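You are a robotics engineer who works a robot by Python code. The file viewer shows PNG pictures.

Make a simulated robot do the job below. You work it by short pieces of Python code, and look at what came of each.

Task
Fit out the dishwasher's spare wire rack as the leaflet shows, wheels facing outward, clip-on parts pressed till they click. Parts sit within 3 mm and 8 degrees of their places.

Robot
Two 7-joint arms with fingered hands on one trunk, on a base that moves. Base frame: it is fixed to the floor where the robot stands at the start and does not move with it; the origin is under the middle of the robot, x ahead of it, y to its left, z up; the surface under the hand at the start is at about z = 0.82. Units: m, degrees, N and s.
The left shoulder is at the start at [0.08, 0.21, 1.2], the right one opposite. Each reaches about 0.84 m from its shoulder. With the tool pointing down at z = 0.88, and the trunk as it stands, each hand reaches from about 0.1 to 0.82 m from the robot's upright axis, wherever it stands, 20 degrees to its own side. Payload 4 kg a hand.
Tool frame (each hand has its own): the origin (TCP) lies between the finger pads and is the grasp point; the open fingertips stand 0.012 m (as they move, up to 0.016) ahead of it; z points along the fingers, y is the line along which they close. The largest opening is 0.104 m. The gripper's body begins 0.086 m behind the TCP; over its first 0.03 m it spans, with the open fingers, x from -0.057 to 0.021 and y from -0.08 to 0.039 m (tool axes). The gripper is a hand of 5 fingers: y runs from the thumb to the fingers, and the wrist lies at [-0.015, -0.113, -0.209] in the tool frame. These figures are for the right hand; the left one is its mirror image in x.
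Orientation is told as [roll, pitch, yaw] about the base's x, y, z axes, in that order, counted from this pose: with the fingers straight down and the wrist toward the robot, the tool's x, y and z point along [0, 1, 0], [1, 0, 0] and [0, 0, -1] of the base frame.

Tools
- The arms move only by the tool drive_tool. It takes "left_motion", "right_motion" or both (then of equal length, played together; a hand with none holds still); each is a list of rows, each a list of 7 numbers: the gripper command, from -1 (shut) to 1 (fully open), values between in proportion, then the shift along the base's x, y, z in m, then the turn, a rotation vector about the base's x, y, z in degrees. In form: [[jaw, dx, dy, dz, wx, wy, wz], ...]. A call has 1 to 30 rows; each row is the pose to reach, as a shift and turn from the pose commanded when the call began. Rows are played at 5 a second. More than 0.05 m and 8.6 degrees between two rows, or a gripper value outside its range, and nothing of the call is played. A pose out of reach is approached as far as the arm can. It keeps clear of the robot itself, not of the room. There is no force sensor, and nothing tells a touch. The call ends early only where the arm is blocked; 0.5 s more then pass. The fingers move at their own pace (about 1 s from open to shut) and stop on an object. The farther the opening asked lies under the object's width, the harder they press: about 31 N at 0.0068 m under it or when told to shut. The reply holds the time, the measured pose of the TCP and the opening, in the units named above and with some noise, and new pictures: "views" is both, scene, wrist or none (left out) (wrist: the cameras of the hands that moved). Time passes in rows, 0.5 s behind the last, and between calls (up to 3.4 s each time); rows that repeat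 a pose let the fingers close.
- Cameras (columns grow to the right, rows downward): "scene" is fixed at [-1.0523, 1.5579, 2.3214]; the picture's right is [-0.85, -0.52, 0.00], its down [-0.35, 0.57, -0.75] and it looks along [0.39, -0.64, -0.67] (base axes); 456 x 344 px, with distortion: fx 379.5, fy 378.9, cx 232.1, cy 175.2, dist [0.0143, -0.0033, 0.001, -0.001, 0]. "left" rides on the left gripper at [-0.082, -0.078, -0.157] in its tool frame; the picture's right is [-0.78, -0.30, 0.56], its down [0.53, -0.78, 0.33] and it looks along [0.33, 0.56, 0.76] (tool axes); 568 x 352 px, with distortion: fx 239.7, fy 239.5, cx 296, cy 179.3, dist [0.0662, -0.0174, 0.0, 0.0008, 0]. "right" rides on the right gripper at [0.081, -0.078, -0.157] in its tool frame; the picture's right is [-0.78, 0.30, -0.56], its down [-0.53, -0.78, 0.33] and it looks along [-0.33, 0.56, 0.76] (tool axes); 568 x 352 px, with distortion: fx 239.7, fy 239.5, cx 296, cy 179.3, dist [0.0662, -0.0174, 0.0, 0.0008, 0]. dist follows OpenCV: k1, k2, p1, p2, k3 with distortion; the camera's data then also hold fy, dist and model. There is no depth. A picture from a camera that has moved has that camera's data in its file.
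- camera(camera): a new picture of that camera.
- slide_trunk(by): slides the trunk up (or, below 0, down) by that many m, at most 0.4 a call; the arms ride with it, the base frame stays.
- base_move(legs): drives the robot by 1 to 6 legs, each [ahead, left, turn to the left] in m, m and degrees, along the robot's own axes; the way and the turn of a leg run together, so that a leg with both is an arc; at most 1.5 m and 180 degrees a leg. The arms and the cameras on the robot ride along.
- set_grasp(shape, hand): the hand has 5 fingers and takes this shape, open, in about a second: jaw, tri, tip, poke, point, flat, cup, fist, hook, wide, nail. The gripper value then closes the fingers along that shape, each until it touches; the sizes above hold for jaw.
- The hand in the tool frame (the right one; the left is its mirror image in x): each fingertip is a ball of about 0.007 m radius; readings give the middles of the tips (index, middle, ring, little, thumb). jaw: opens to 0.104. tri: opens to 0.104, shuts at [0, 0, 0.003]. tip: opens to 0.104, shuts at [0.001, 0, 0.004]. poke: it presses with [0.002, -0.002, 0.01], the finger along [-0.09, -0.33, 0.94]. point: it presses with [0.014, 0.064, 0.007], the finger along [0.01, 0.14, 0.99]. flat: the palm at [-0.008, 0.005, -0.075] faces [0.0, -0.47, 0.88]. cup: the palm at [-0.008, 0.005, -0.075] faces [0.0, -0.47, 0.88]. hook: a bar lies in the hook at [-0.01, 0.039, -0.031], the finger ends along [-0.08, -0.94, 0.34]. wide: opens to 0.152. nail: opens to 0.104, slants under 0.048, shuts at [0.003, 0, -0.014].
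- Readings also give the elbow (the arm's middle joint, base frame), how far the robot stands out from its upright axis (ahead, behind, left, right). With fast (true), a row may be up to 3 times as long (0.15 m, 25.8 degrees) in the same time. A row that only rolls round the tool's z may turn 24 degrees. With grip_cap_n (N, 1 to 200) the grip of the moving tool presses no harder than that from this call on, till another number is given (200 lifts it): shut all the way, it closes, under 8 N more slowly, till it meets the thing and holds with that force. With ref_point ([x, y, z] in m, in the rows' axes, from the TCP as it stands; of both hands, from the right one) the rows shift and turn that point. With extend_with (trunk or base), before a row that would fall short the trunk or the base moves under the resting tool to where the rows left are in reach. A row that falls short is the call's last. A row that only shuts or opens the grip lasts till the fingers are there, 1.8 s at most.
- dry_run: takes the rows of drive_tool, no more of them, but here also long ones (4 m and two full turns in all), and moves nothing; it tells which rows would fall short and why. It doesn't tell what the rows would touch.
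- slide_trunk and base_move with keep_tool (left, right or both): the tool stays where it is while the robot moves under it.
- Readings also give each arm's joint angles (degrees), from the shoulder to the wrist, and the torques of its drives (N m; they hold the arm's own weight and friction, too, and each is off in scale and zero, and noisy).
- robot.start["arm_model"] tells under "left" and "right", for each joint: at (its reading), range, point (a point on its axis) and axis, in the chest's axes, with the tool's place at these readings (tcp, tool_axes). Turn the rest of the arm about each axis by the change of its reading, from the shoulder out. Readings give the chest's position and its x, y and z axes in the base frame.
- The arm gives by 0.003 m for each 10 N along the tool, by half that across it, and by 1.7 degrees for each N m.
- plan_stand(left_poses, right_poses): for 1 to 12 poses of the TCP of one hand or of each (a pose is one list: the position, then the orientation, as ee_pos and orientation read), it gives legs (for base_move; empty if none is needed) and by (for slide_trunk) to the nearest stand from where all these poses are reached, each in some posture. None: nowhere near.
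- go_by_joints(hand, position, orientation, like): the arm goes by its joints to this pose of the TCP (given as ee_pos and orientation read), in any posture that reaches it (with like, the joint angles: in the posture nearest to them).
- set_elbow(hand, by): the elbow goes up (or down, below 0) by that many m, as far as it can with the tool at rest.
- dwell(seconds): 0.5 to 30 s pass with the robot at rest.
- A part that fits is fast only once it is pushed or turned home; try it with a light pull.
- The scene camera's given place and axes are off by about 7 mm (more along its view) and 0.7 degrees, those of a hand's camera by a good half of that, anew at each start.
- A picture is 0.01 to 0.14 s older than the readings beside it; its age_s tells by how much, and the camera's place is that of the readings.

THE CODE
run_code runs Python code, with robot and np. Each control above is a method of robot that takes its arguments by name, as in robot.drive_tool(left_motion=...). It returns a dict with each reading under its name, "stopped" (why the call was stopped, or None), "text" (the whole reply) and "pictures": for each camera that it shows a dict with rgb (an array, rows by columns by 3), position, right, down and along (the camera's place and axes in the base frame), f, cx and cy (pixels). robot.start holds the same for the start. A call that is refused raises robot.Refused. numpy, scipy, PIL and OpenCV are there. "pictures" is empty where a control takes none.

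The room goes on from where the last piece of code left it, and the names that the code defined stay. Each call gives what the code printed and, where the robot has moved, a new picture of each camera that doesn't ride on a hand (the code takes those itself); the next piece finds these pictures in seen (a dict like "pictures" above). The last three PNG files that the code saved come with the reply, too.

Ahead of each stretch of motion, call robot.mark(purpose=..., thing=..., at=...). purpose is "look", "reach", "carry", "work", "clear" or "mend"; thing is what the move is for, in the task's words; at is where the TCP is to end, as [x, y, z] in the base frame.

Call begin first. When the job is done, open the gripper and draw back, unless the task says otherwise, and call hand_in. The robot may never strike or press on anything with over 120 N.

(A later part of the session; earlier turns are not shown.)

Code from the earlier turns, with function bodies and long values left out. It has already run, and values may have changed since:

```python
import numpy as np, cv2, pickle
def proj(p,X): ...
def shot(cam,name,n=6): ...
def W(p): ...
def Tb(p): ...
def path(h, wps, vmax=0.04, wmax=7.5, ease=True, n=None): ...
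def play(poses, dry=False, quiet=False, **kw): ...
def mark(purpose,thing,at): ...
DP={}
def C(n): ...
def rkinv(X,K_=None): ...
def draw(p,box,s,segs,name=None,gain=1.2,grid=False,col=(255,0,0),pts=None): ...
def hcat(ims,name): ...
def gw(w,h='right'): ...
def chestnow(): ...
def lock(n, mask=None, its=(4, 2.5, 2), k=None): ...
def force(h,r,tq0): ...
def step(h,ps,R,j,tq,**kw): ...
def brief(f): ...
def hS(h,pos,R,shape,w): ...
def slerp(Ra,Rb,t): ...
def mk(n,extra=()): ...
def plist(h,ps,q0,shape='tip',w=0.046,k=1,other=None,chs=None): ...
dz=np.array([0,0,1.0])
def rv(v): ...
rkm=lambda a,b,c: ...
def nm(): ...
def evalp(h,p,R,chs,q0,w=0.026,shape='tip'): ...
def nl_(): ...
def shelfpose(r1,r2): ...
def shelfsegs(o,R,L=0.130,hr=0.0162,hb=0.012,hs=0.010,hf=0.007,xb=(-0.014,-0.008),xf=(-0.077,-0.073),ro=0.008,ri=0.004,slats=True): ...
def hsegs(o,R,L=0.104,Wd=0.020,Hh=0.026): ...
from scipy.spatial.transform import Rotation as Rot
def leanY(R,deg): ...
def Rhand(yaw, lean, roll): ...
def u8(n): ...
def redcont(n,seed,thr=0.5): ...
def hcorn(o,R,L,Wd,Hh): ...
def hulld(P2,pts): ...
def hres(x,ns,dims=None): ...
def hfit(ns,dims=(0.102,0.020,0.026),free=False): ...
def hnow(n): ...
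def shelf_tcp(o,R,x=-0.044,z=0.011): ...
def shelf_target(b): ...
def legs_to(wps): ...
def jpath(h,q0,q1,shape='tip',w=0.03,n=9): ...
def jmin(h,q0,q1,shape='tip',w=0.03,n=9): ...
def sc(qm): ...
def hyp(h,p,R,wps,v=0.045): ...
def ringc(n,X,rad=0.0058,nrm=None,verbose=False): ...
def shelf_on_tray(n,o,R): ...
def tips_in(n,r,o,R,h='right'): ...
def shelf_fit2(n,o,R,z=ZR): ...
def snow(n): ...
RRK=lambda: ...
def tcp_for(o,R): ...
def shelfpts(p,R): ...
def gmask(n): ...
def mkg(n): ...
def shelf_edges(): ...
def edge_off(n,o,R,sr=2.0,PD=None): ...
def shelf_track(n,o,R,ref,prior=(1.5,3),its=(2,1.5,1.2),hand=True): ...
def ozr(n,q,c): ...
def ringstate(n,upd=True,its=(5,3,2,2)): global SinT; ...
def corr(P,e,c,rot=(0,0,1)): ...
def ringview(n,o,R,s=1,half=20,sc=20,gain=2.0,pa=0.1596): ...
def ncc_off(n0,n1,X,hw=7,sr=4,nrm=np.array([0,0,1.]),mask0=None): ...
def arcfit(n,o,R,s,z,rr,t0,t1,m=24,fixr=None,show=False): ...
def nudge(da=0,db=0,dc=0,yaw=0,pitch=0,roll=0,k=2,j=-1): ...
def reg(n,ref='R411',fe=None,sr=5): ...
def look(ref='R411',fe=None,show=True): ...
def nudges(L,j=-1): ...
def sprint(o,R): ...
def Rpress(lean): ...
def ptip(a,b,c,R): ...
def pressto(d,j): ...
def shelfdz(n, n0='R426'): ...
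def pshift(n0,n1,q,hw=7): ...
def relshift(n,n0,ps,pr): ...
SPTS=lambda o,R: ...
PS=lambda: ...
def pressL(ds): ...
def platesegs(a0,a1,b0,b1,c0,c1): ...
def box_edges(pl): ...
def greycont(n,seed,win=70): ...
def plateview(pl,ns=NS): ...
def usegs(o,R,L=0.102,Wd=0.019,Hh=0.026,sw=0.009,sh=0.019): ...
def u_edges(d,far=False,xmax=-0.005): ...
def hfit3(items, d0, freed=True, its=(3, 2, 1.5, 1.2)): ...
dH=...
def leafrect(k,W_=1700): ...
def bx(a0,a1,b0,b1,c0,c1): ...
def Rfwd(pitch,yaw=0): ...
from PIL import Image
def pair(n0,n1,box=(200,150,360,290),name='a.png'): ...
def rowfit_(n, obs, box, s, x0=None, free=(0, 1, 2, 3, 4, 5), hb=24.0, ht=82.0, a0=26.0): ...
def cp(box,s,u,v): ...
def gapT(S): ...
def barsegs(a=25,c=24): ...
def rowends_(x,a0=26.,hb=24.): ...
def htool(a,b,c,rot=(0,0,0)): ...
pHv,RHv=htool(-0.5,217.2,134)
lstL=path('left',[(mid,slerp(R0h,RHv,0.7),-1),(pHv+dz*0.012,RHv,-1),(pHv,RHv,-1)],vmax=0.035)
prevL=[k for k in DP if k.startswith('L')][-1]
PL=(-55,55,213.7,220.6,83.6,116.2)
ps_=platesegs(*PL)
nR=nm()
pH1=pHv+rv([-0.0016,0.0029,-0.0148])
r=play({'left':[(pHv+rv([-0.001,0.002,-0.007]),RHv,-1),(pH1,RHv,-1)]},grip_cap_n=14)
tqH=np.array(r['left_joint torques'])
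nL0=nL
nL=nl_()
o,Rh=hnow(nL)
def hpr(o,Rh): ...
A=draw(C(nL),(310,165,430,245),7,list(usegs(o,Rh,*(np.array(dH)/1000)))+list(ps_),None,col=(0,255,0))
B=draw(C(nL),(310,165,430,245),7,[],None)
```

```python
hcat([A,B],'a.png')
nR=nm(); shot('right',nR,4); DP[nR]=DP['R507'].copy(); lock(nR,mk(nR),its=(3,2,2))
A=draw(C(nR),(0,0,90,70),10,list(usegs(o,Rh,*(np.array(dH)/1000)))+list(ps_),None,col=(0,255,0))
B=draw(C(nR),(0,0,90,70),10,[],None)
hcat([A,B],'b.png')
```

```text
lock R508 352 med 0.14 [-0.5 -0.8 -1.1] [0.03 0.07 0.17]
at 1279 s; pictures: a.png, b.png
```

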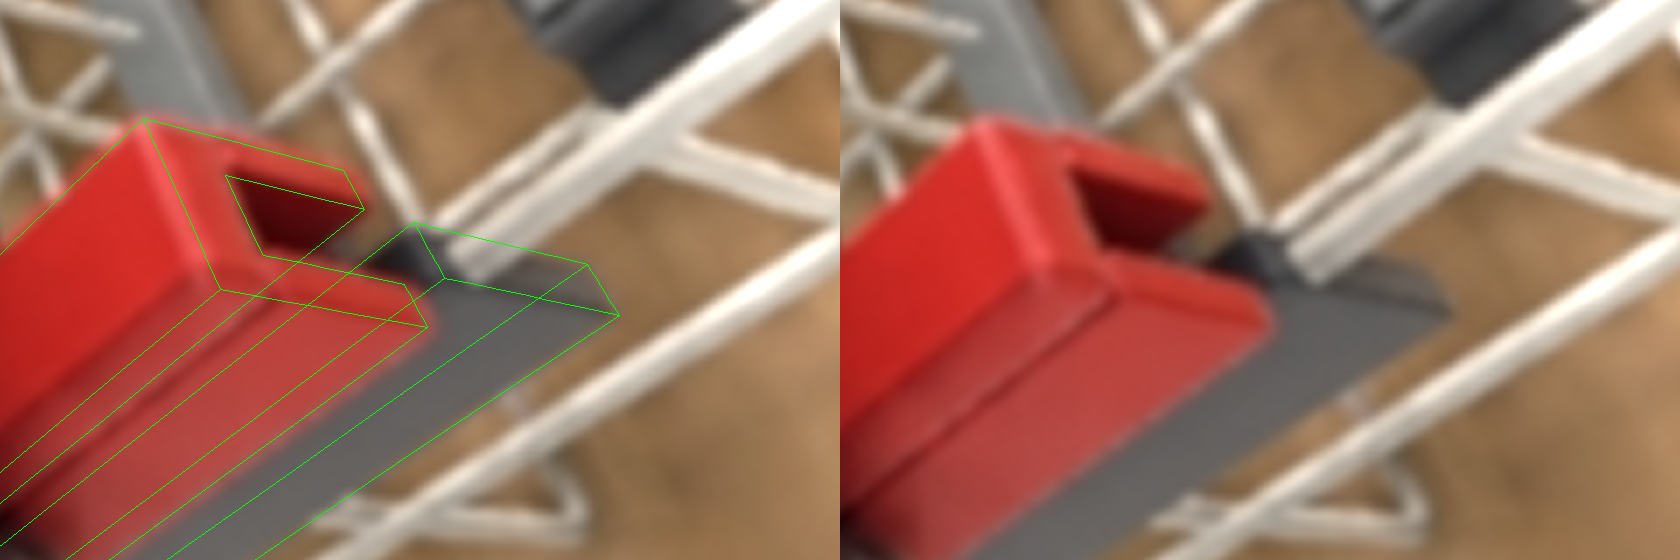

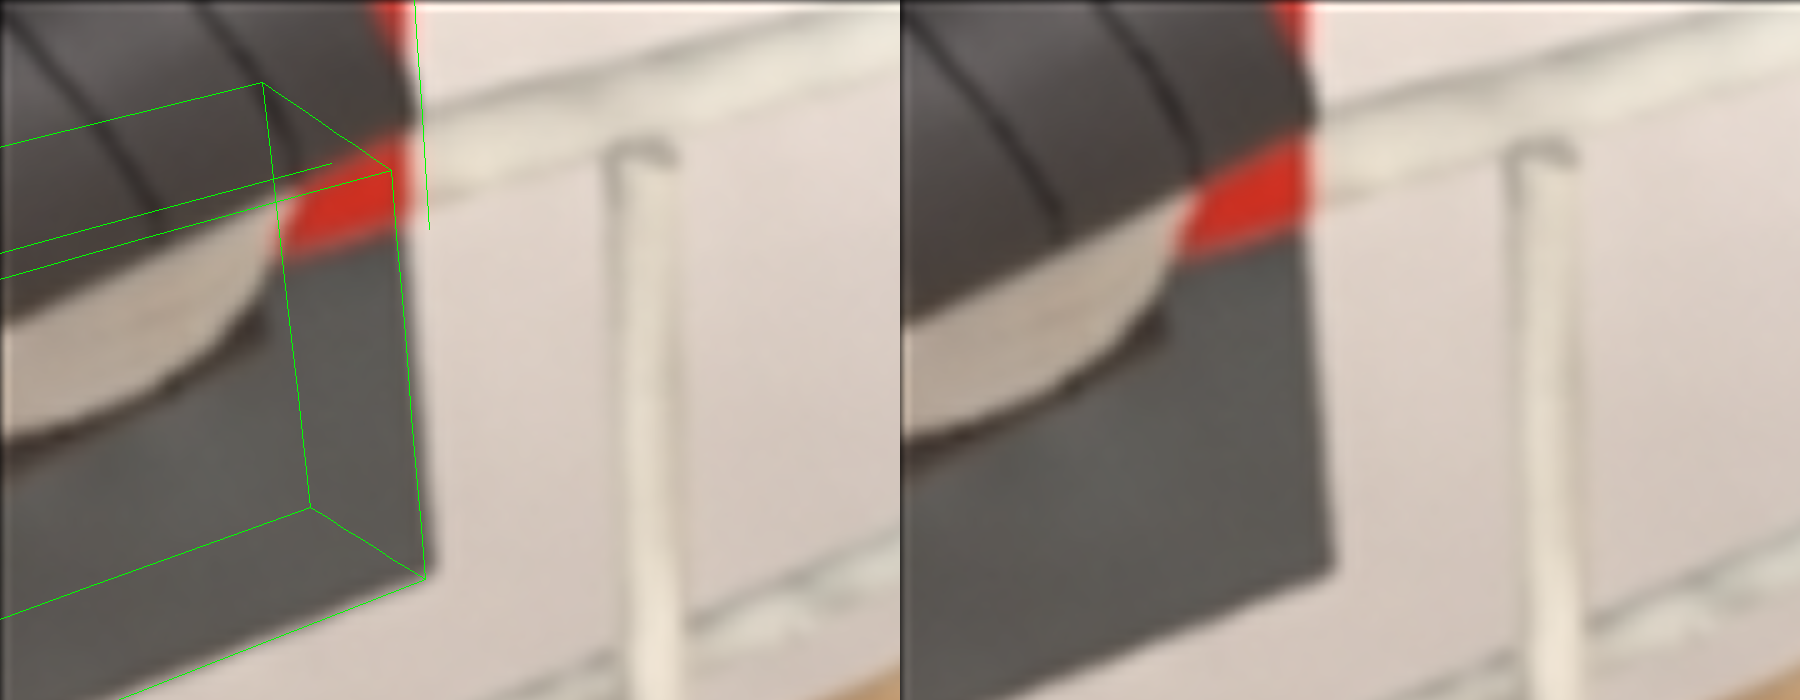

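```python
pH2=pH1+rv([0.0028,0.0005,-0.0075])
r=step('left',[pH1+rv([0.002,0.0005,-0.002]),pH1+rv([0.0028,0.0005,-0.005]),pH2],RHv,-1,tqH,grip_cap_n=14)
F=force('left',r,tqH)
if abs(F[2])<2.5:
    pH2=pH2-dz*0.007
    r=step('left',[pH2+dz*0.0035,pH2],RHv,-1,tqH,grip_cap_n=14)
def hlook():
    global nL,nR,o,Rh
    nL0=nL; nL=nl_(); shot('left',nL,4); DP[nL]=DP[nL0].copy(); lock(nL,mk(nL),its=(5,3,2,2))
    o,Rh=hnow(nL); hpr(o,Rh)
    sg=list(usegs(o,Rh,*(np.array(dH)/1000)))+list(ps_)
    hcat([draw(C(nL),(310,165,430,245),7,sg,None,col=(0,255,0)),draw(C(nL),(310,165,430,245),7,[],None)],'a.png')
    nR0=nR; nR=nm(); shot('right',nR,4); DP[nR]=DP[nR0].copy(); lock(nR,mk(nR),its=(3,2,2))
    hcat([draw(C(nR),(0,0,90,70),10,sg,None,col=(0,255,0)),draw(C(nR),(0,0,90,70),10,[],None)],'b.png')
hlook()
```

```text
cmd [  0.6 219.5 132.9] act [  1.4 218.5 133.2] F [ 0.8 -0.6 -0.7] w 0.0127 0.0127 None
cmd [  0.6 219.5 125.9] act [  3.  217.2 125.4] F [ 0.1 -0.3  0.6] w 0.0128 0.0128 None
lock L249 370 med 0.15 [-1.2 -1.3  2.4] [ 0.19 -0.09  0.16]
handle [  1.7 217.1 106.6] [0.19 0.1  0.2 ]
lock R509 350 med 0.14 [-0.5 -0.9 -1. ] [0.03 0.11 0.17]
at 1281 s; pictures: scene, a.png, b.png
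```

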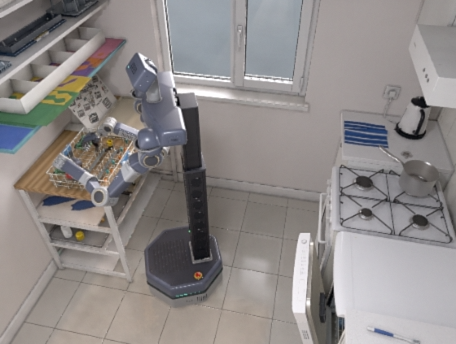

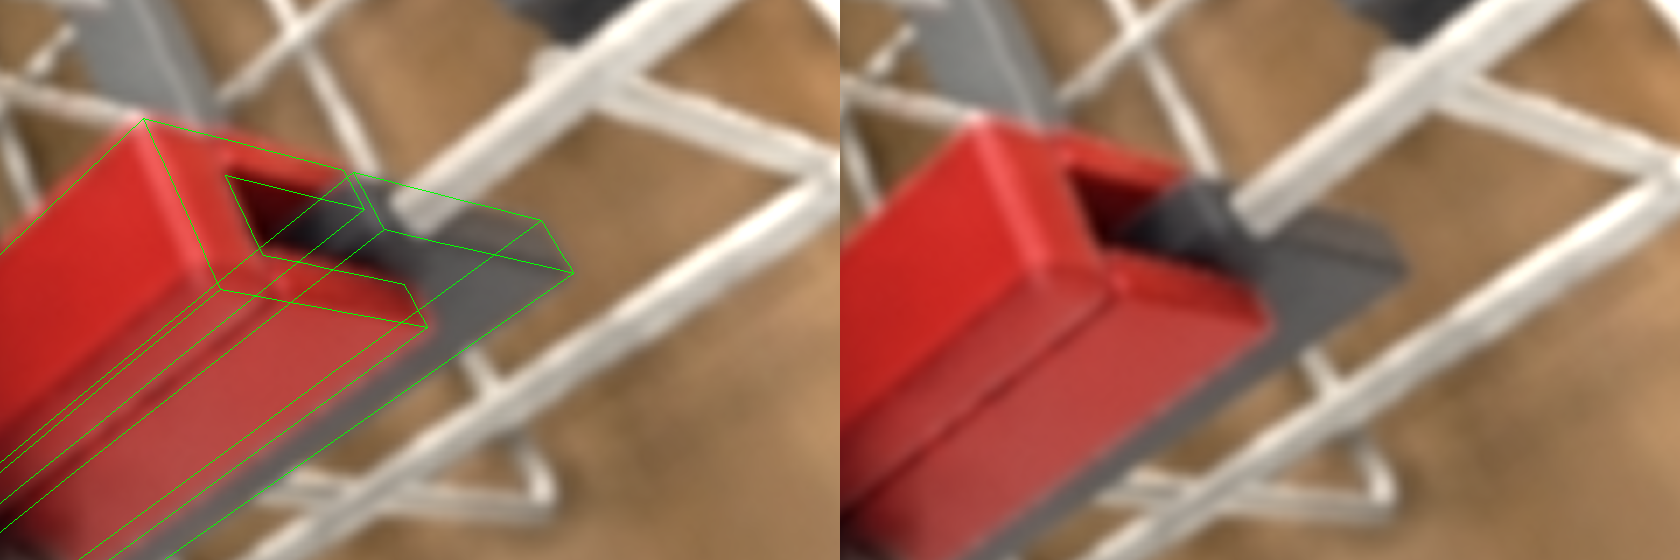

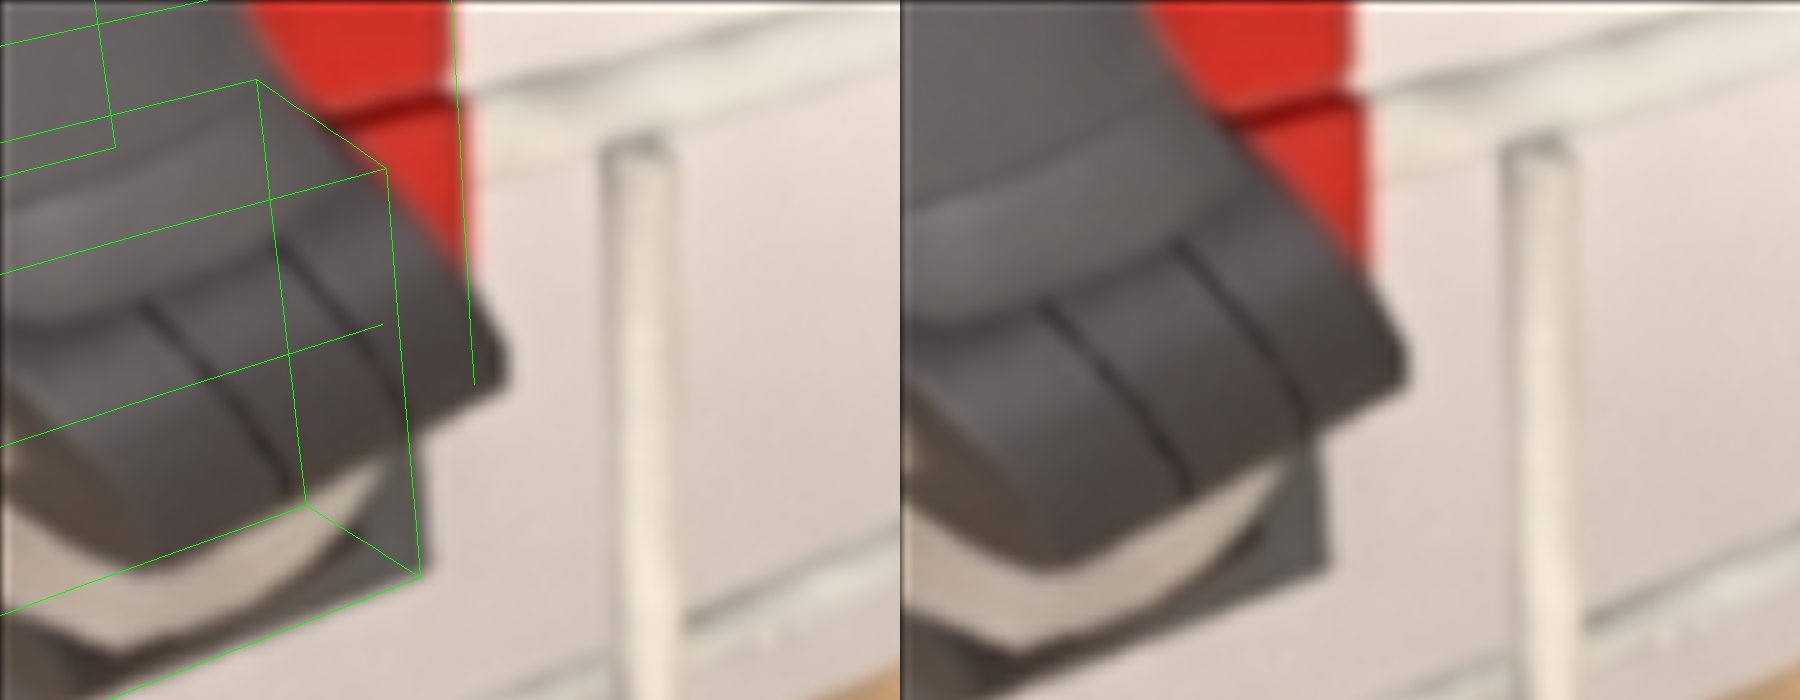

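```python
pH3=pH2+rv([-0.0016,0,-0.0115])
r=step('left',[pH2+rv([-0.0014,0,-0.003]),pH2+rv([-0.0016,0,-0.007]),pH3],RHv,-1,tqH,grip_cap_n=14)
hlook()
```

```text
cmd [ -1.  219.5 114.4] act [  0.7 217.6 115.9] F [ 0.6 -0.4  1.9] w 0.0128 0.0128 None
lock L250 344 med 0.15 [-0.3 -1.4  1.2] [0.25 0.02 0.12]
handle [  0.5 217.4  96. ] [ 0.13 -0.08  0.22]
lock R510 347 med 0.12 [-0.5 -1.  -1.2] [0.04 0.09 0.16]
at 1282 s; pictures: scene, a.png, b.png
```

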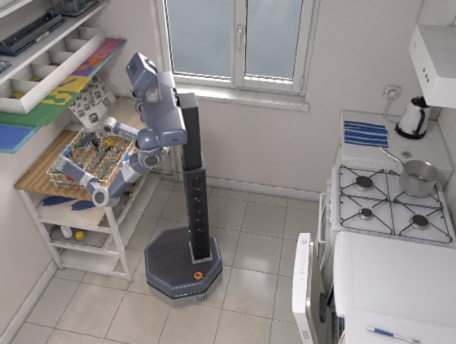

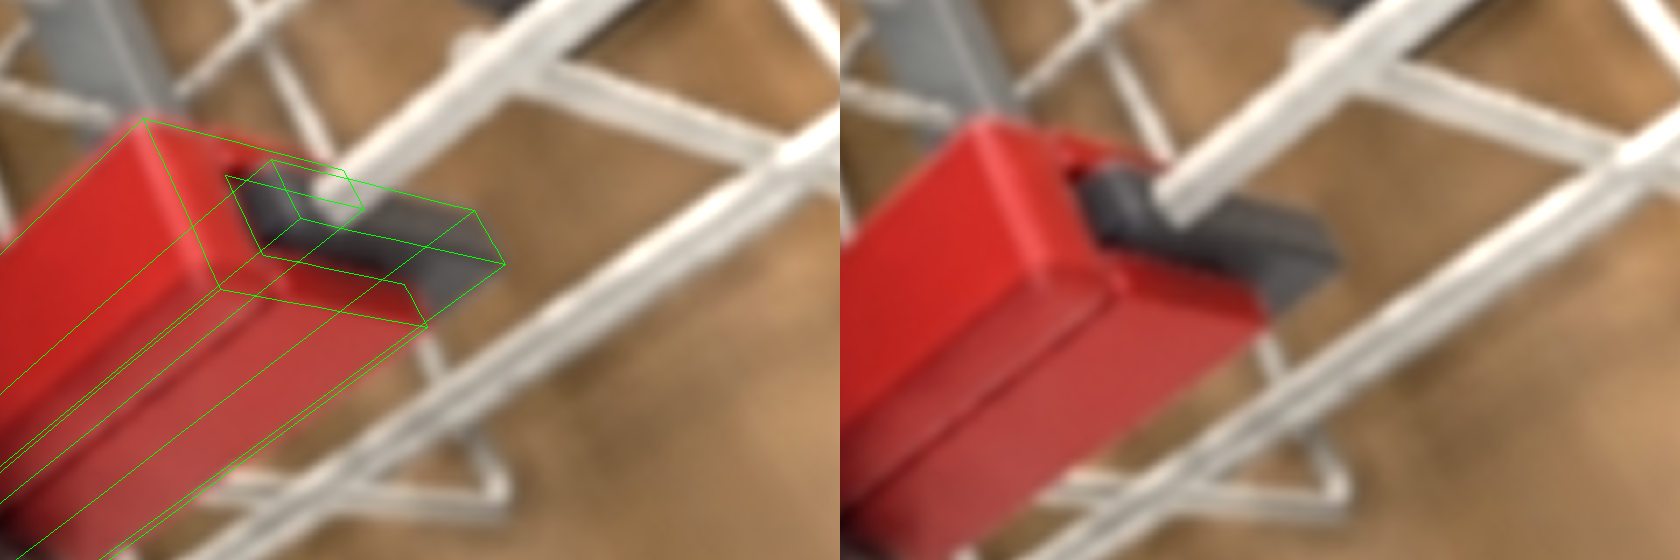

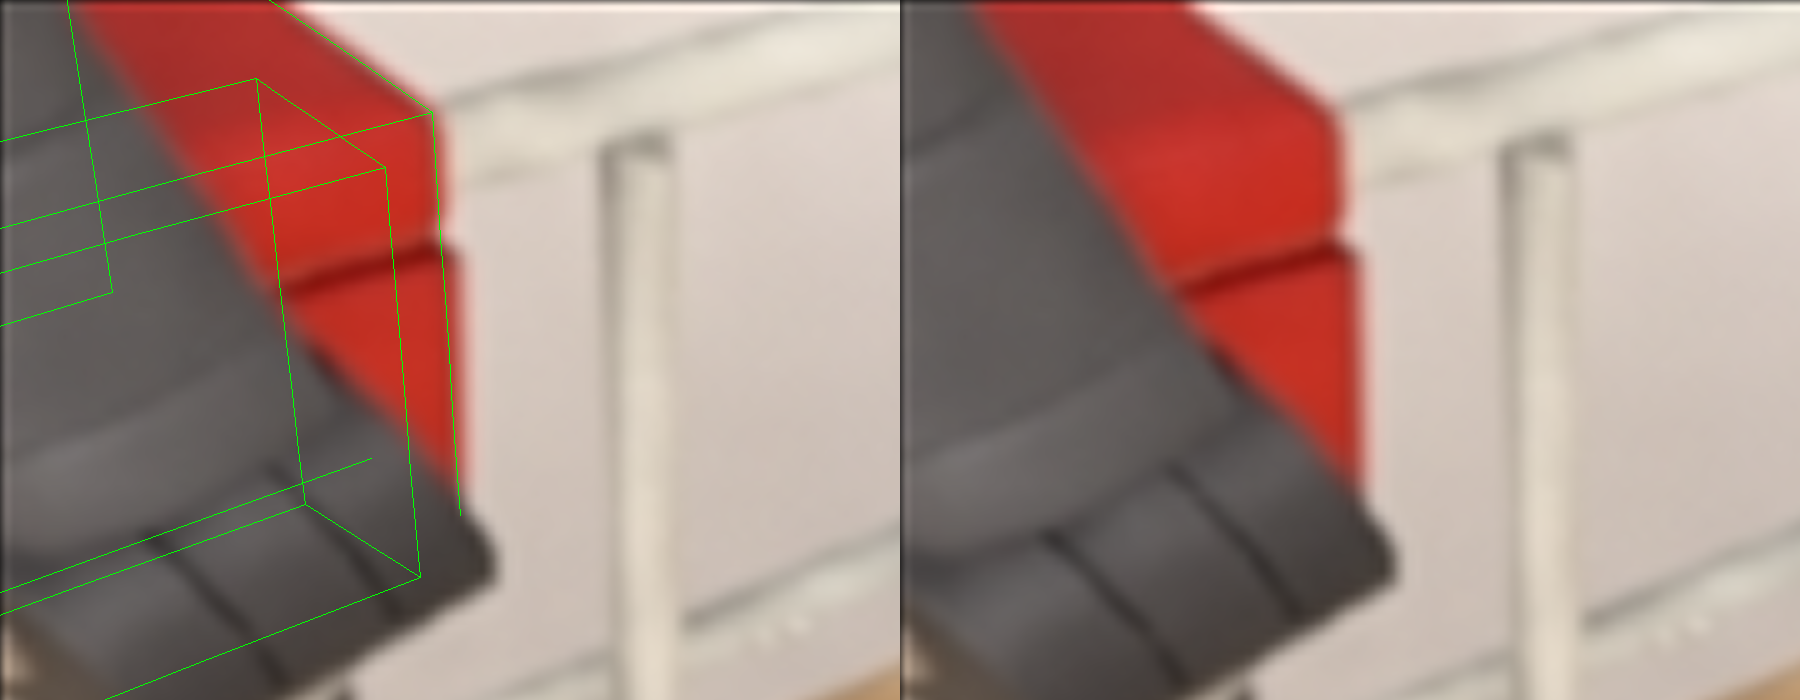

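```python
mark('work','red handle (press till it clicks)',pH3-dz*0.002)
nH0=nL
HP=[rkm(-50.4,227,126),rkm(-50.4,227,96)]; HR=[rkm(-55,220.6,84),rkm(-80,218,112),rkm(-55,150,24)]
d=0
for i in range(6):
    d+=0.004
    r=step('left',[pH3-dz*(d-0.002),pH3-dz*d],RHv,-1,tqH,grip_cap_n=30)
    n=nl_(); shot('left',n,2); relshift(n,nH0,HP,HR)
    F=force('left',r,tqH)
    if F[2]>20 or rkinv(np.array(r['left_ee_pos']))[2]<0.107: break
print(d)
hlook()
```

```text
cmd [ -1.  219.5 110.4] act [  0.8 218.2 114.2] F [ 2.7 -1.9  6.9] w 0.0103 0.0103 None
   shelf [[-0.2, -0.1], [-0.2, -0.6]] rack [[-0.6, -0.3], [-1.3, -0.5], [0.1, -0.8]]
cmd [ -1.  219.5 106.4] act [  2.2 217.1 114.4] F [ 2.3 -0.6 14. ] w 0.01 0.01 None
   shelf [[-0.4, 0.4], [0.1, -0.8]] rack [[-0.8, -0.2], [-1.6, -0.5], [0.7, -1.4]]
cmd [ -1.  219.5 102.4] act [  0.3 217.2 113.5] F [-0.9 -0.7 18.4] w 0.0107 0.0107 None
   shelf [[-3.5, 1.7], [-2.0, -0.4]] rack [[-2.8, 0.6], [-4.9, 0.2], [-1.6, -1.1]]
cmd [ -1.  219.5  98.4] act [ -0.6 216.8 113.1] F [-1.7 -0.9 26.6] w 0.0108 0.0108 None
   shelf [[-4.8, 1.8], [-2.6, -0.4]] rack [[-4.2, 0.9], [-4.9, -0.7], [-2.3, -1.4]]
0.016
lock L255 333 med 0.15 [-0.5 -1.2  0.3] [0.3  0.02 0.15]
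handle [ -0.7 216.7  92.2] [-0.03 -1.01  0.18]
lock R511 355 med 0.13 [-0.7 -2.1 -0.4] [ 0.07 -0.02  0.15]
at 1285 s; pictures: scene, a.png, b.png
```

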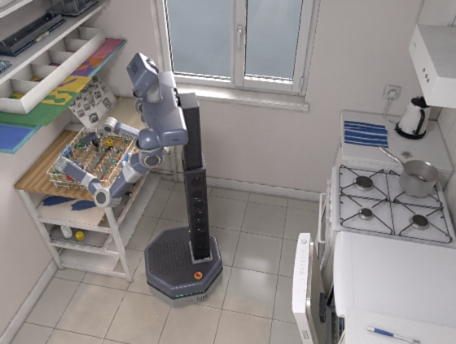

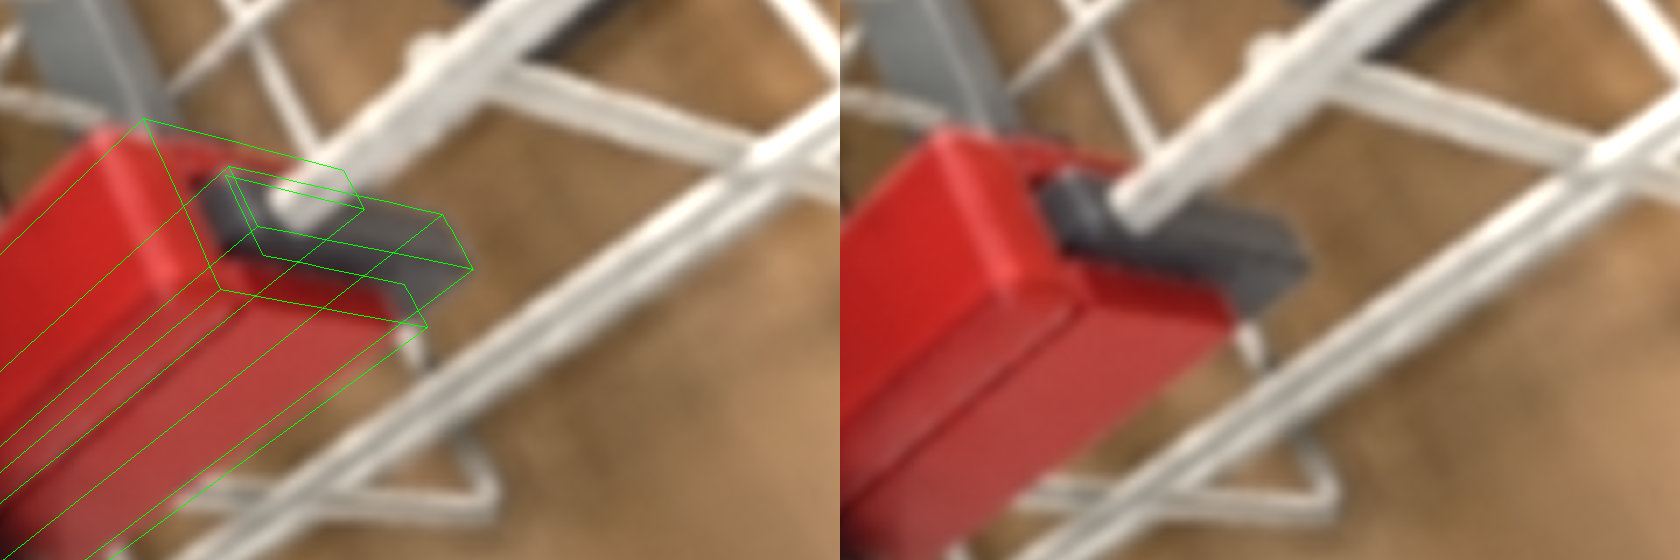

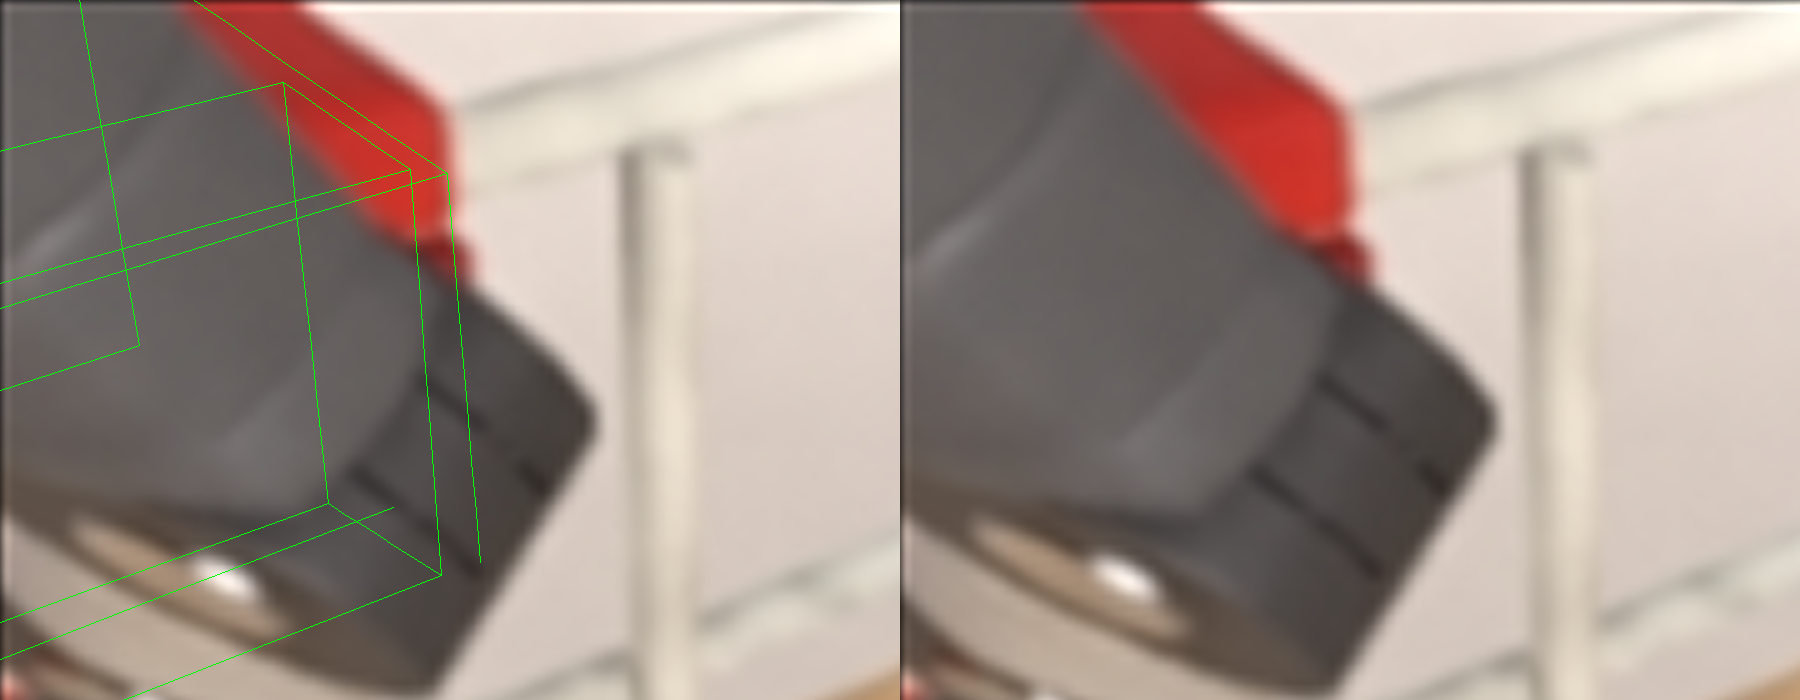

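```python
pH4=pH3-dz*0.003
mark('work','red handle (light pull)',pH4+dz*0.004)
r=step('left',[pH3-dz*0.011,pH3-dz*0.007,pH4-dz*0.002],RHv,-1,tqH,grip_cap_n=30)
r=step('left',[pH4-dz*0.001,pH4-dz*0.001],RHv,-1,tqH,grip_cap_n=4)
nH1=nl_(); shot('left',nH1,3); DP[nH1]=DP[nL].copy()
nR1=nm(); shot('right',nR1,3); DP[nR1]=DP[nR].copy()
def rtop(n): return pshift(nR1,n,np.array([44.5,11.]))
for d in (0.001,0.0025,0.004):
    r=step('left',[pH4+dz*d],RHv,-1,tqH,grip_cap_n=4)
    n=nl_(); shot('left',n,3); relshift(n,nH1,HP,HR)
    n2=nm(); shot('right',n2,3); print('   right cam: handle',pshift(nR1,n2,np.array([44.5,11.])),'rim',pshift(nR1,n2,np.array([65.,15.])))
    if force('left',r,tqH)[2]<-3.0: break
pair(nH1,n,box=(310,165,410,252))
```

```text
cmd [ -1.  219.5 109.4] act [  0.2 216.5 113.9] F [ 0.2 -2.1  6.5] w 0.0106 0.0106 None
cmd [ -1.  219.5 110.4] act [  0.2 219.1 114.5] F [ 0.6 -1.2  5. ] w 0.0125 0.0125 None
cmd [ -1.  219.5 112.4] act [  0.3 219.3 114.6] F [ 0.5 -1.6  4. ] w 0.0131 0.0131 None
   shelf [[-0.1, -0.2], [0.1, -0.2]] rack [[-0.1, -0.1], [-0.1, -0.2], [-0.3, 0.0]]
   right cam: handle [-0.2, -0.2] rim [-0.2, -0.1]
cmd [ -1.  219.5 113.9] act [  1.3 218.3 114.4] F [ 1.2 -2.2  1.5] w 0.0125 0.0125 None
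   shelf [[0.3, -0.4], [-0.1, -0.3]] rack [[0.0, -0.5], [0.4, -0.6], [-0.3, -0.1]]
   right cam: handle [-0.2, -0.1] rim [-0.2, 0.0]
cmd [ -1.  219.5 115.4] act [ -0.3 218.9 115.1] F [ 1.8 -3.1 -2. ] w 0.0124 0.0124 None
   shelf [[0.7, -0.8], [0.1, -0.5]] rack [[0.1, -0.6], [0.6, -0.5], [-0.4, 0.0]]
   right cam: handle [-0.6, -0.4] rim [-0.5, -0.4]
at 1288 s; pictures: scene, a.png
```

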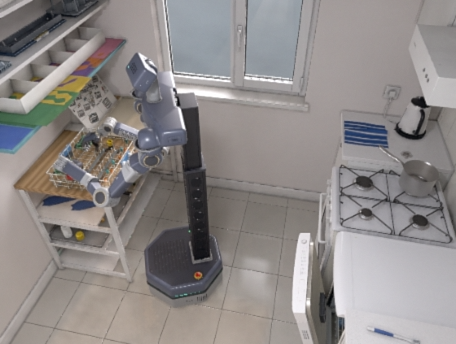

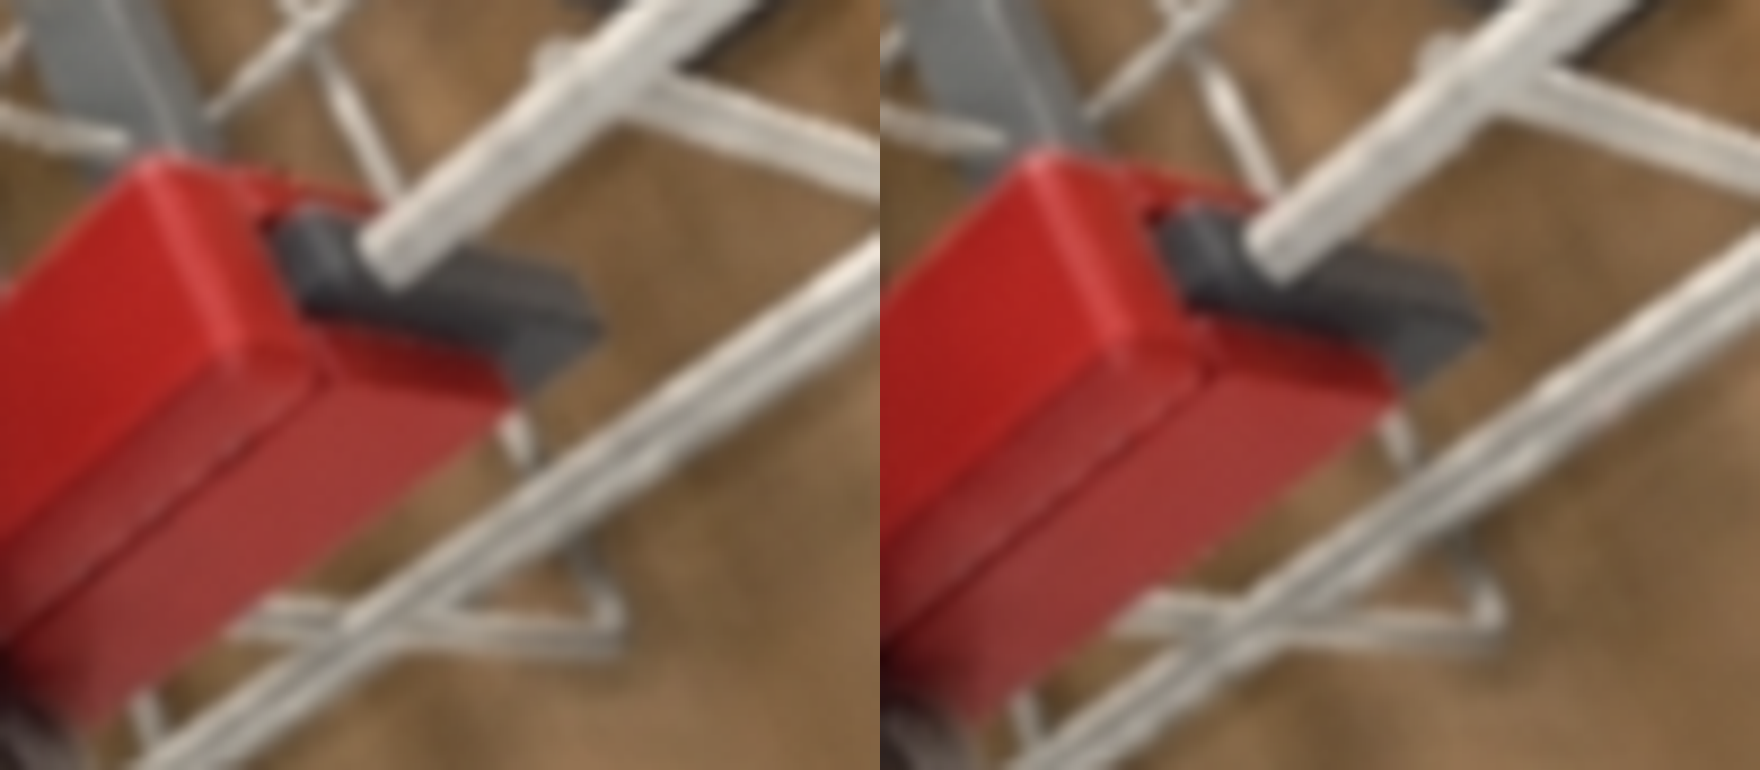

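```python
pH5=pH4+rv([0.0007,-0.0014,0])
for d in (0.0053,0.0066):
    r=step('left',[pH5+dz*d],RHv,-1,tqH,grip_cap_n=4)
    n=nl_(); shot('left',n,3); relshift(n,nH1,HP,HR)
    n2=nm(); shot('right',n2,3); print('   right cam: handle',pshift(nR1,n2,np.array([44.5,11.])),'rim',pshift(nR1,n2,np.array([65.,15.])))
    if force('left',r,tqH)[2]<-3.3: break
pair(nH1,n,box=(310,165,410,252))
```

```text
cmd [ -0.3 218.1 116.7] act [  1.  216.7 115.2] F [-0.2  0.9 -3.4] w 0.0119 0.0119 None
   shelf [[2.5, 0.0], [1.6, 0.2]] rack [[1.6, -0.2], [3.2, -0.1], [0.9, 0.3]]
   right cam: handle [0.9, 0.7] rim [0.9, 0.8]
at 1289 s; pictures: scene, a.png
```

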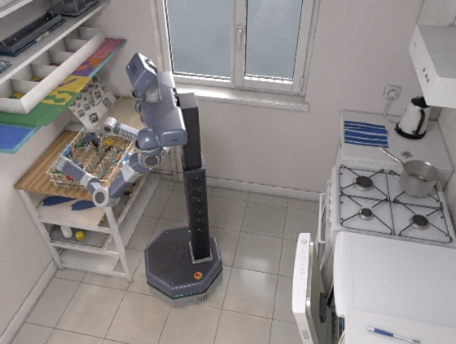

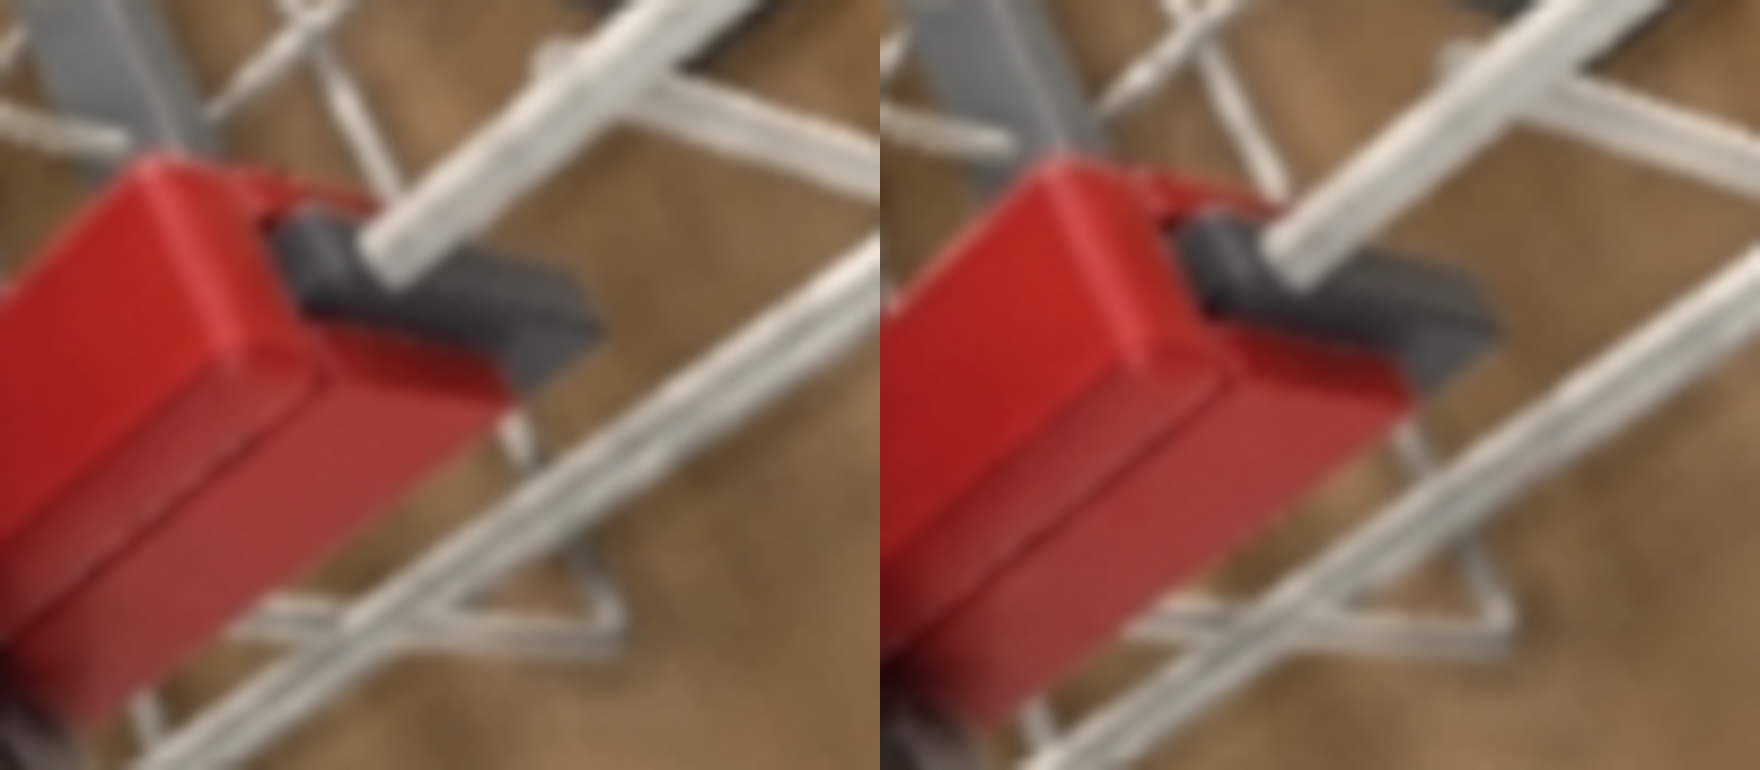

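```python
r=step('left',[pH5+dz*0.0075],RHv,-1,tqH,grip_cap_n=4)
n=nl_(); shot('left',n,3); relshift(n,nH1,HP,HR)
n2=nm(); shot('right',n2,3); print('   right cam: handle',pshift(nR1,n2,np.array([44.5,11.])),'rim',pshift(nR1,n2,np.array([65.,15.])))
pair(nH1,n,box=(310,165,410,252))
```

```text
cmd [ -0.3 218.1 118.9] act [  1.7 216.8 117.7] F [ 0.6 -0.1 -6.3] w 0.0117 0.0117 None
   shelf [[4.6, 0.2], [3.0, 0.6]] rack [[3.4, 0.1], [4.8, 0.6], [2.0, 0.7]]
   right cam: handle [0.0, -0.1] rim [0.0, -0.1]
at 1289 s; pictures: scene, a.png
```

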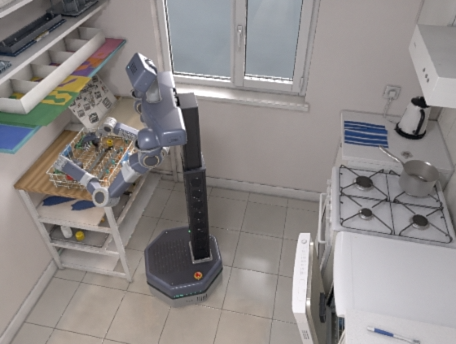

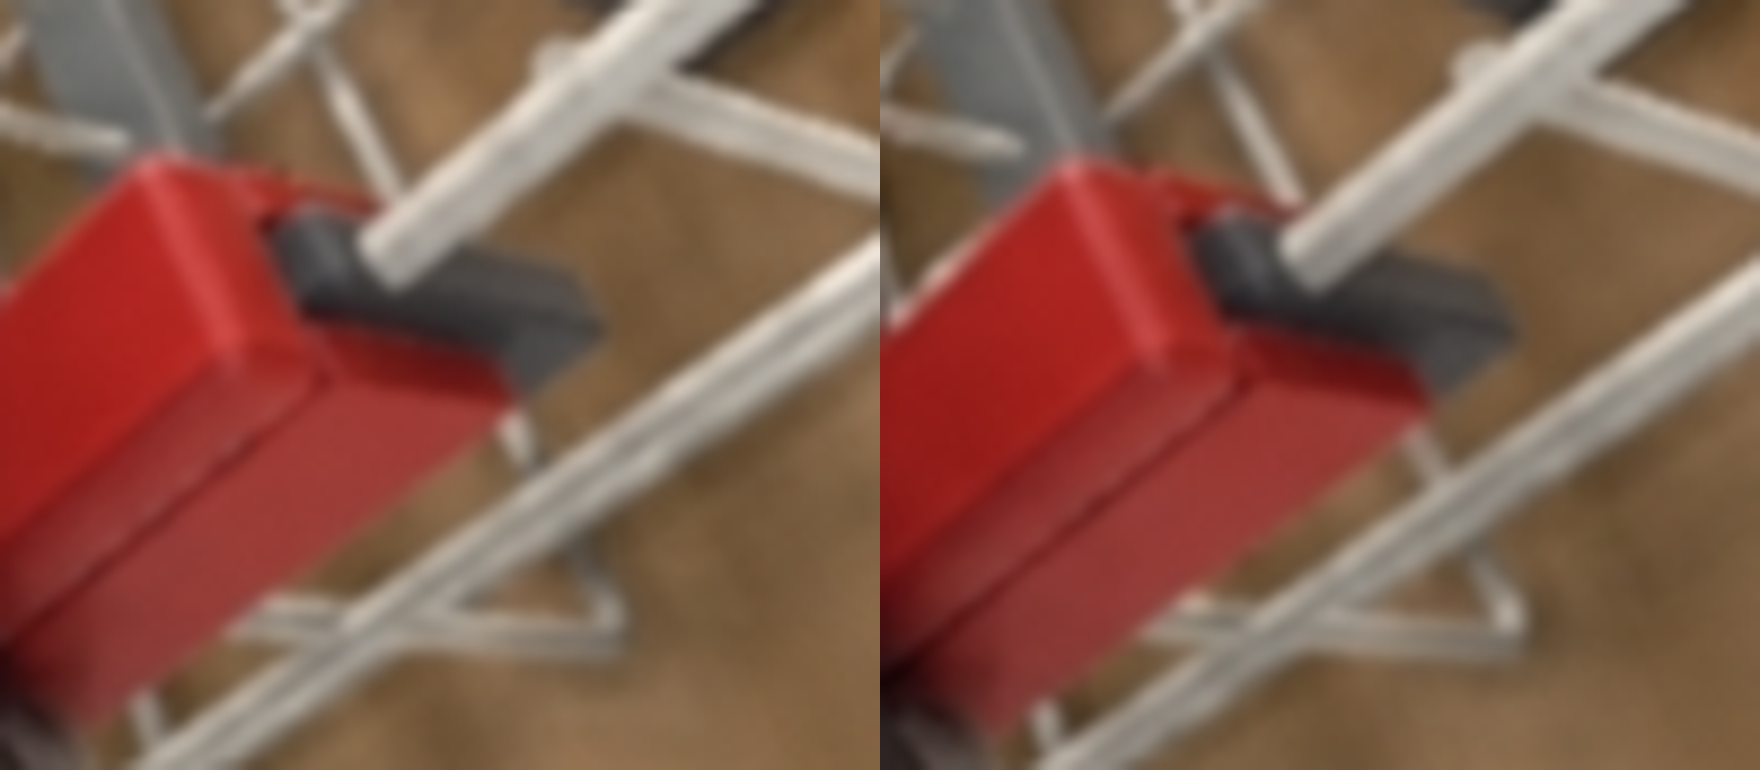

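```python
j45=gw(0.046,'left')
pH6=pH5+dz*0.003
mark('clear','red handle',W([0.47,0.60,1.03]))
r=play({'left':[(pH6,RHv,-1),(pH6,RHv,j45),(pH6+dz*0.002,RHv,j45),(pH6+dz*0.006,RHv,j45)]},grip_cap_n=4)
print(force('left',r,tqH))
RL=Rhand(-62,15,0)
pL=W([0.48,0.58,1.02])
lstL=path('left',[(pH6+dz*0.035,RHv,j45),(pH6+dz*0.06+rv([-0.04,0.02,0]),slerp(RHv,RL,0.2),j45),(pL,RL,j45)],vmax=0.035)
plist('left',[(p,R) for p,R,j in lstL],np.array(r['left_joint angles']),'tri',0.046,1,None,chestnow())
```

```text
t 1291.5 stopped None base [0.0034, 0.4464, 43.9] chest [0.0049, 0.4484, 1.289]
  left uvz [0.66   0.5174 0.941 ] ori [ 18.3  -2.5 -88.8] err [ 0.8 -1.   0.2] [ 0.2 -0.  -0.3] w 0.0457 elb [0.335 0.76  1.091] 
    q [1.6, 51.2, -55.5, 63.7, 72.1, -66.9, -77.6] tq [-1.6, 15.12, 4.19, 4.13, 0.68, 0.3, 0.03]
[ 1.5 -1.  -1.4]
0 [ -0. 218. 137.] room 0.132 tab 0.125 rackH 0.010 wireH 128.500 rackA 0.200  e 0.000 [  2.  52. -55.  64.  73. -68. -77.]
1 [-16. 226. 159.] room 0.139 tab 0.147 rackH 0.032 wireH 146.400 rackA 0.222  e 0.001 [  5.  52. -56.  72.  70. -71. -70.]
2 [-41. 238. 175.] room 0.163 tab 0.163 rackH 0.048 wireH 134.200 rackA 0.237  e 0.001 [ 11.  49. -57.  81.  67. -74. -63.]
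3 [-71. 249. 180.] room 0.192 tab 0.168 rackH 0.053 wireH 109.300 rackA 0.240  e 0.001 [ 16.  45. -58.  91.  62. -76. -55.]
4 [-102.  259.  186.] room 0.215 tab 0.174 rackH 0.059 wireH 87.800 rackA 0.246  e 0.001 [ 21.  41. -60. 100.  57. -80. -48.]
5 [-132.  269.  191.] room 0.237 tab 0.179 rackH 0.066 wireH 74.300 rackA 0.254  e 0.001 [ 26.  37. -62. 109.  52. -83. -43.]
6 [-162.  280.  197.] room 0.260 tab 0.185 rackH 0.074 wireH 72.000 rackA 0.264  e 0.001 [ 31.  32. -63. 117.  48. -88. -38.]
7 [-178.  285.  200.] room 0.272 tab 0.188 rackH 0.079 wireH 72.400 rackA 0.269  e 0.000 [ 33.  30. -65. 120.  46. -90. -36.]
at 1292 s; pictures: scene
```

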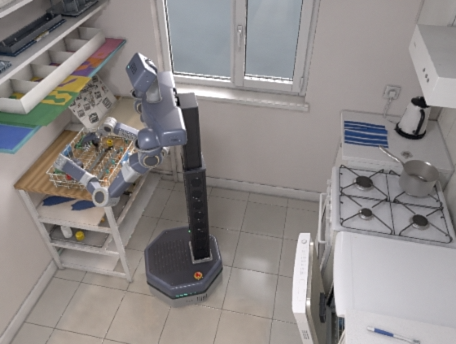

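```python
chs=chestnow(); qR=np.array(r['right_joint angles'])
for pit in (0,10,20):
    R_=Rfwd(pit)
    for da in (0,155):
        p=ptip(158+da,10,104,R_)
        e=evalp('right',p,R_,chs,qR,0.004,'jaw'); print(pit,da,np.round(Tb(p),3),round(e[0],4),round(e[1],3),e[2],np.round(e[3]))
    S=hS('right',ptip(158,10,104,R_),R_,'jaw',0.004); P=np.array([rkinv(s[:3])*1000 for s in S]); rr=S[:,3]*1000
    # profile of the fingers' backs
    prof=[]
    for c_ in (96,100,104,108,112,116,120,130,140,160,180,200):
        m=np.abs(P[:,2]-c_)<rr
        prof.append((c_,round(float((P[m,0]+np.sqrt(rr[m]**2-(P[m,2]-c_)**2)).max()),1) if m.any() else None))
    print(prof, 'max a',(P[:,0]+rr).max().round(1))
```

```text
0 0 [0.824 0.315 0.928] 0.0025 0.073 shelf [ 15.  29.   6.  82.  -4. -73.   1.]
0 155 [0.979 0.319 0.928] 0.0127 0.063 shelf [ 19.  62.   4.  26.  -5. -51.   2.]
[(96, None), (100, 173.3), (104, 176.0), (108, 178.2), (112, 181.7), (116, 184.8), (120, 186.4), (130, 190.3), (140, 195.1), (160, 197.4), (180, 198.9), (200, 188.2)] max a 200.4
10 0 [0.823 0.315 0.928] 0.0016 0.109 shelf [ 14.  21.   6.  88.  -4. -61.   2.]
10 155 [0.978 0.319 0.928] 0.0067 0.085 shelf [ 19.  51.   5.  41.  -5. -45.   2.]
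[(96, None), (100, 171.7), (104, 174.1), (108, 176.3), (112, 177.4), (116, 180.0), (120, 182.0), (130, 184.7), (140, 186.8), (160, 187.5), (180, 186.1), (200, 180.1)] max a 188.6
20 0 [0.822 0.315 0.928] 0.0013 0.15 shelf [ 13.  13.   6.  91.  -5. -47.   4.]
20 155 [0.977 0.319 0.928] 0.0047 0.114 shelf [ 18.  43.   5.  49.  -5. -35.   2.]
[(96, 151.2), (100, 155.7), (104, 173.2), (108, 173.8), (112, 175.6), (116, 176.3), (120, 177.6), (130, 178.7), (140, 179.7), (160, 177.3), (180, 173.7), (200, 166.8)] max a 180.6
at 1292 s; pictures: none, as the robot has not moved
```

```python
mark('clear','red handle',pL)
r=play({'left':lstL})
nL=nl_(); shot('left',nL,4); DP[nL]=np.zeros(6)
nR0=nR; nR=nm(); shot('right',nR,4); DP[nR]=DP[nR0].copy(); lock(nR,mk(nR),its=(3,2,2))
lock(nL,mk(nL),its=(8,5,3,2,2))
oT=rkm(0,217.2,95); sg=list(usegs(oT,RRK(),*(np.array(dH)/1000)))+list(ps_)
q=proj(C(nL),np.array([oT]))[0]; print(q)
Image.fromarray(u8(nL)).resize((1704,1056),Image.LANCZOS).save('c.png')
bx_=(int(q[0]-60),max(0,int(q[1]-50)),int(q[0]+60),max(0,int(q[1]-50))+90)
hcat([draw(C(nL),bx_,7,sg,None,col=(0,255,0)),draw(C(nL),bx_,7,[],None)],'a.png')
hcat([draw(C(nR),(0,0,90,70),10,sg,None,col=(0,255,0)),draw(C(nR),(0,0,90,70),10,[],None)],'b.png')
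```

```text
t 1293.7 stopped None base [0.0034, 0.4464, 43.9] chest [0.0058, 0.4492, 1.2875]
  left uvz [0.4819 0.58   1.0216] ori [ 15.1  -0.1 -62.1] err [1.9 0.  1.6] [-0.  -0.1 -0.1] w 0.0457 elb [0.204 0.79  1.032] 
    q [34.8, 33.3, -67.5, 121.1, 47.4, -88.6, -33.4] tq [-2.41, 8.39, 2.96, 3.08, 0.25, 0.54, 0.1]
lock R518 360 med 0.15 [ 1.1 -0.4  1.1] [-0.   -0.05  0.15]
lock L262 337 med 0.15 [-1.3 -3.3  0.2] [0.14 0.   0.17]
[273.12862499 197.78391427]
at 1294 s; pictures: scene, c.png, a.png, b.png
```

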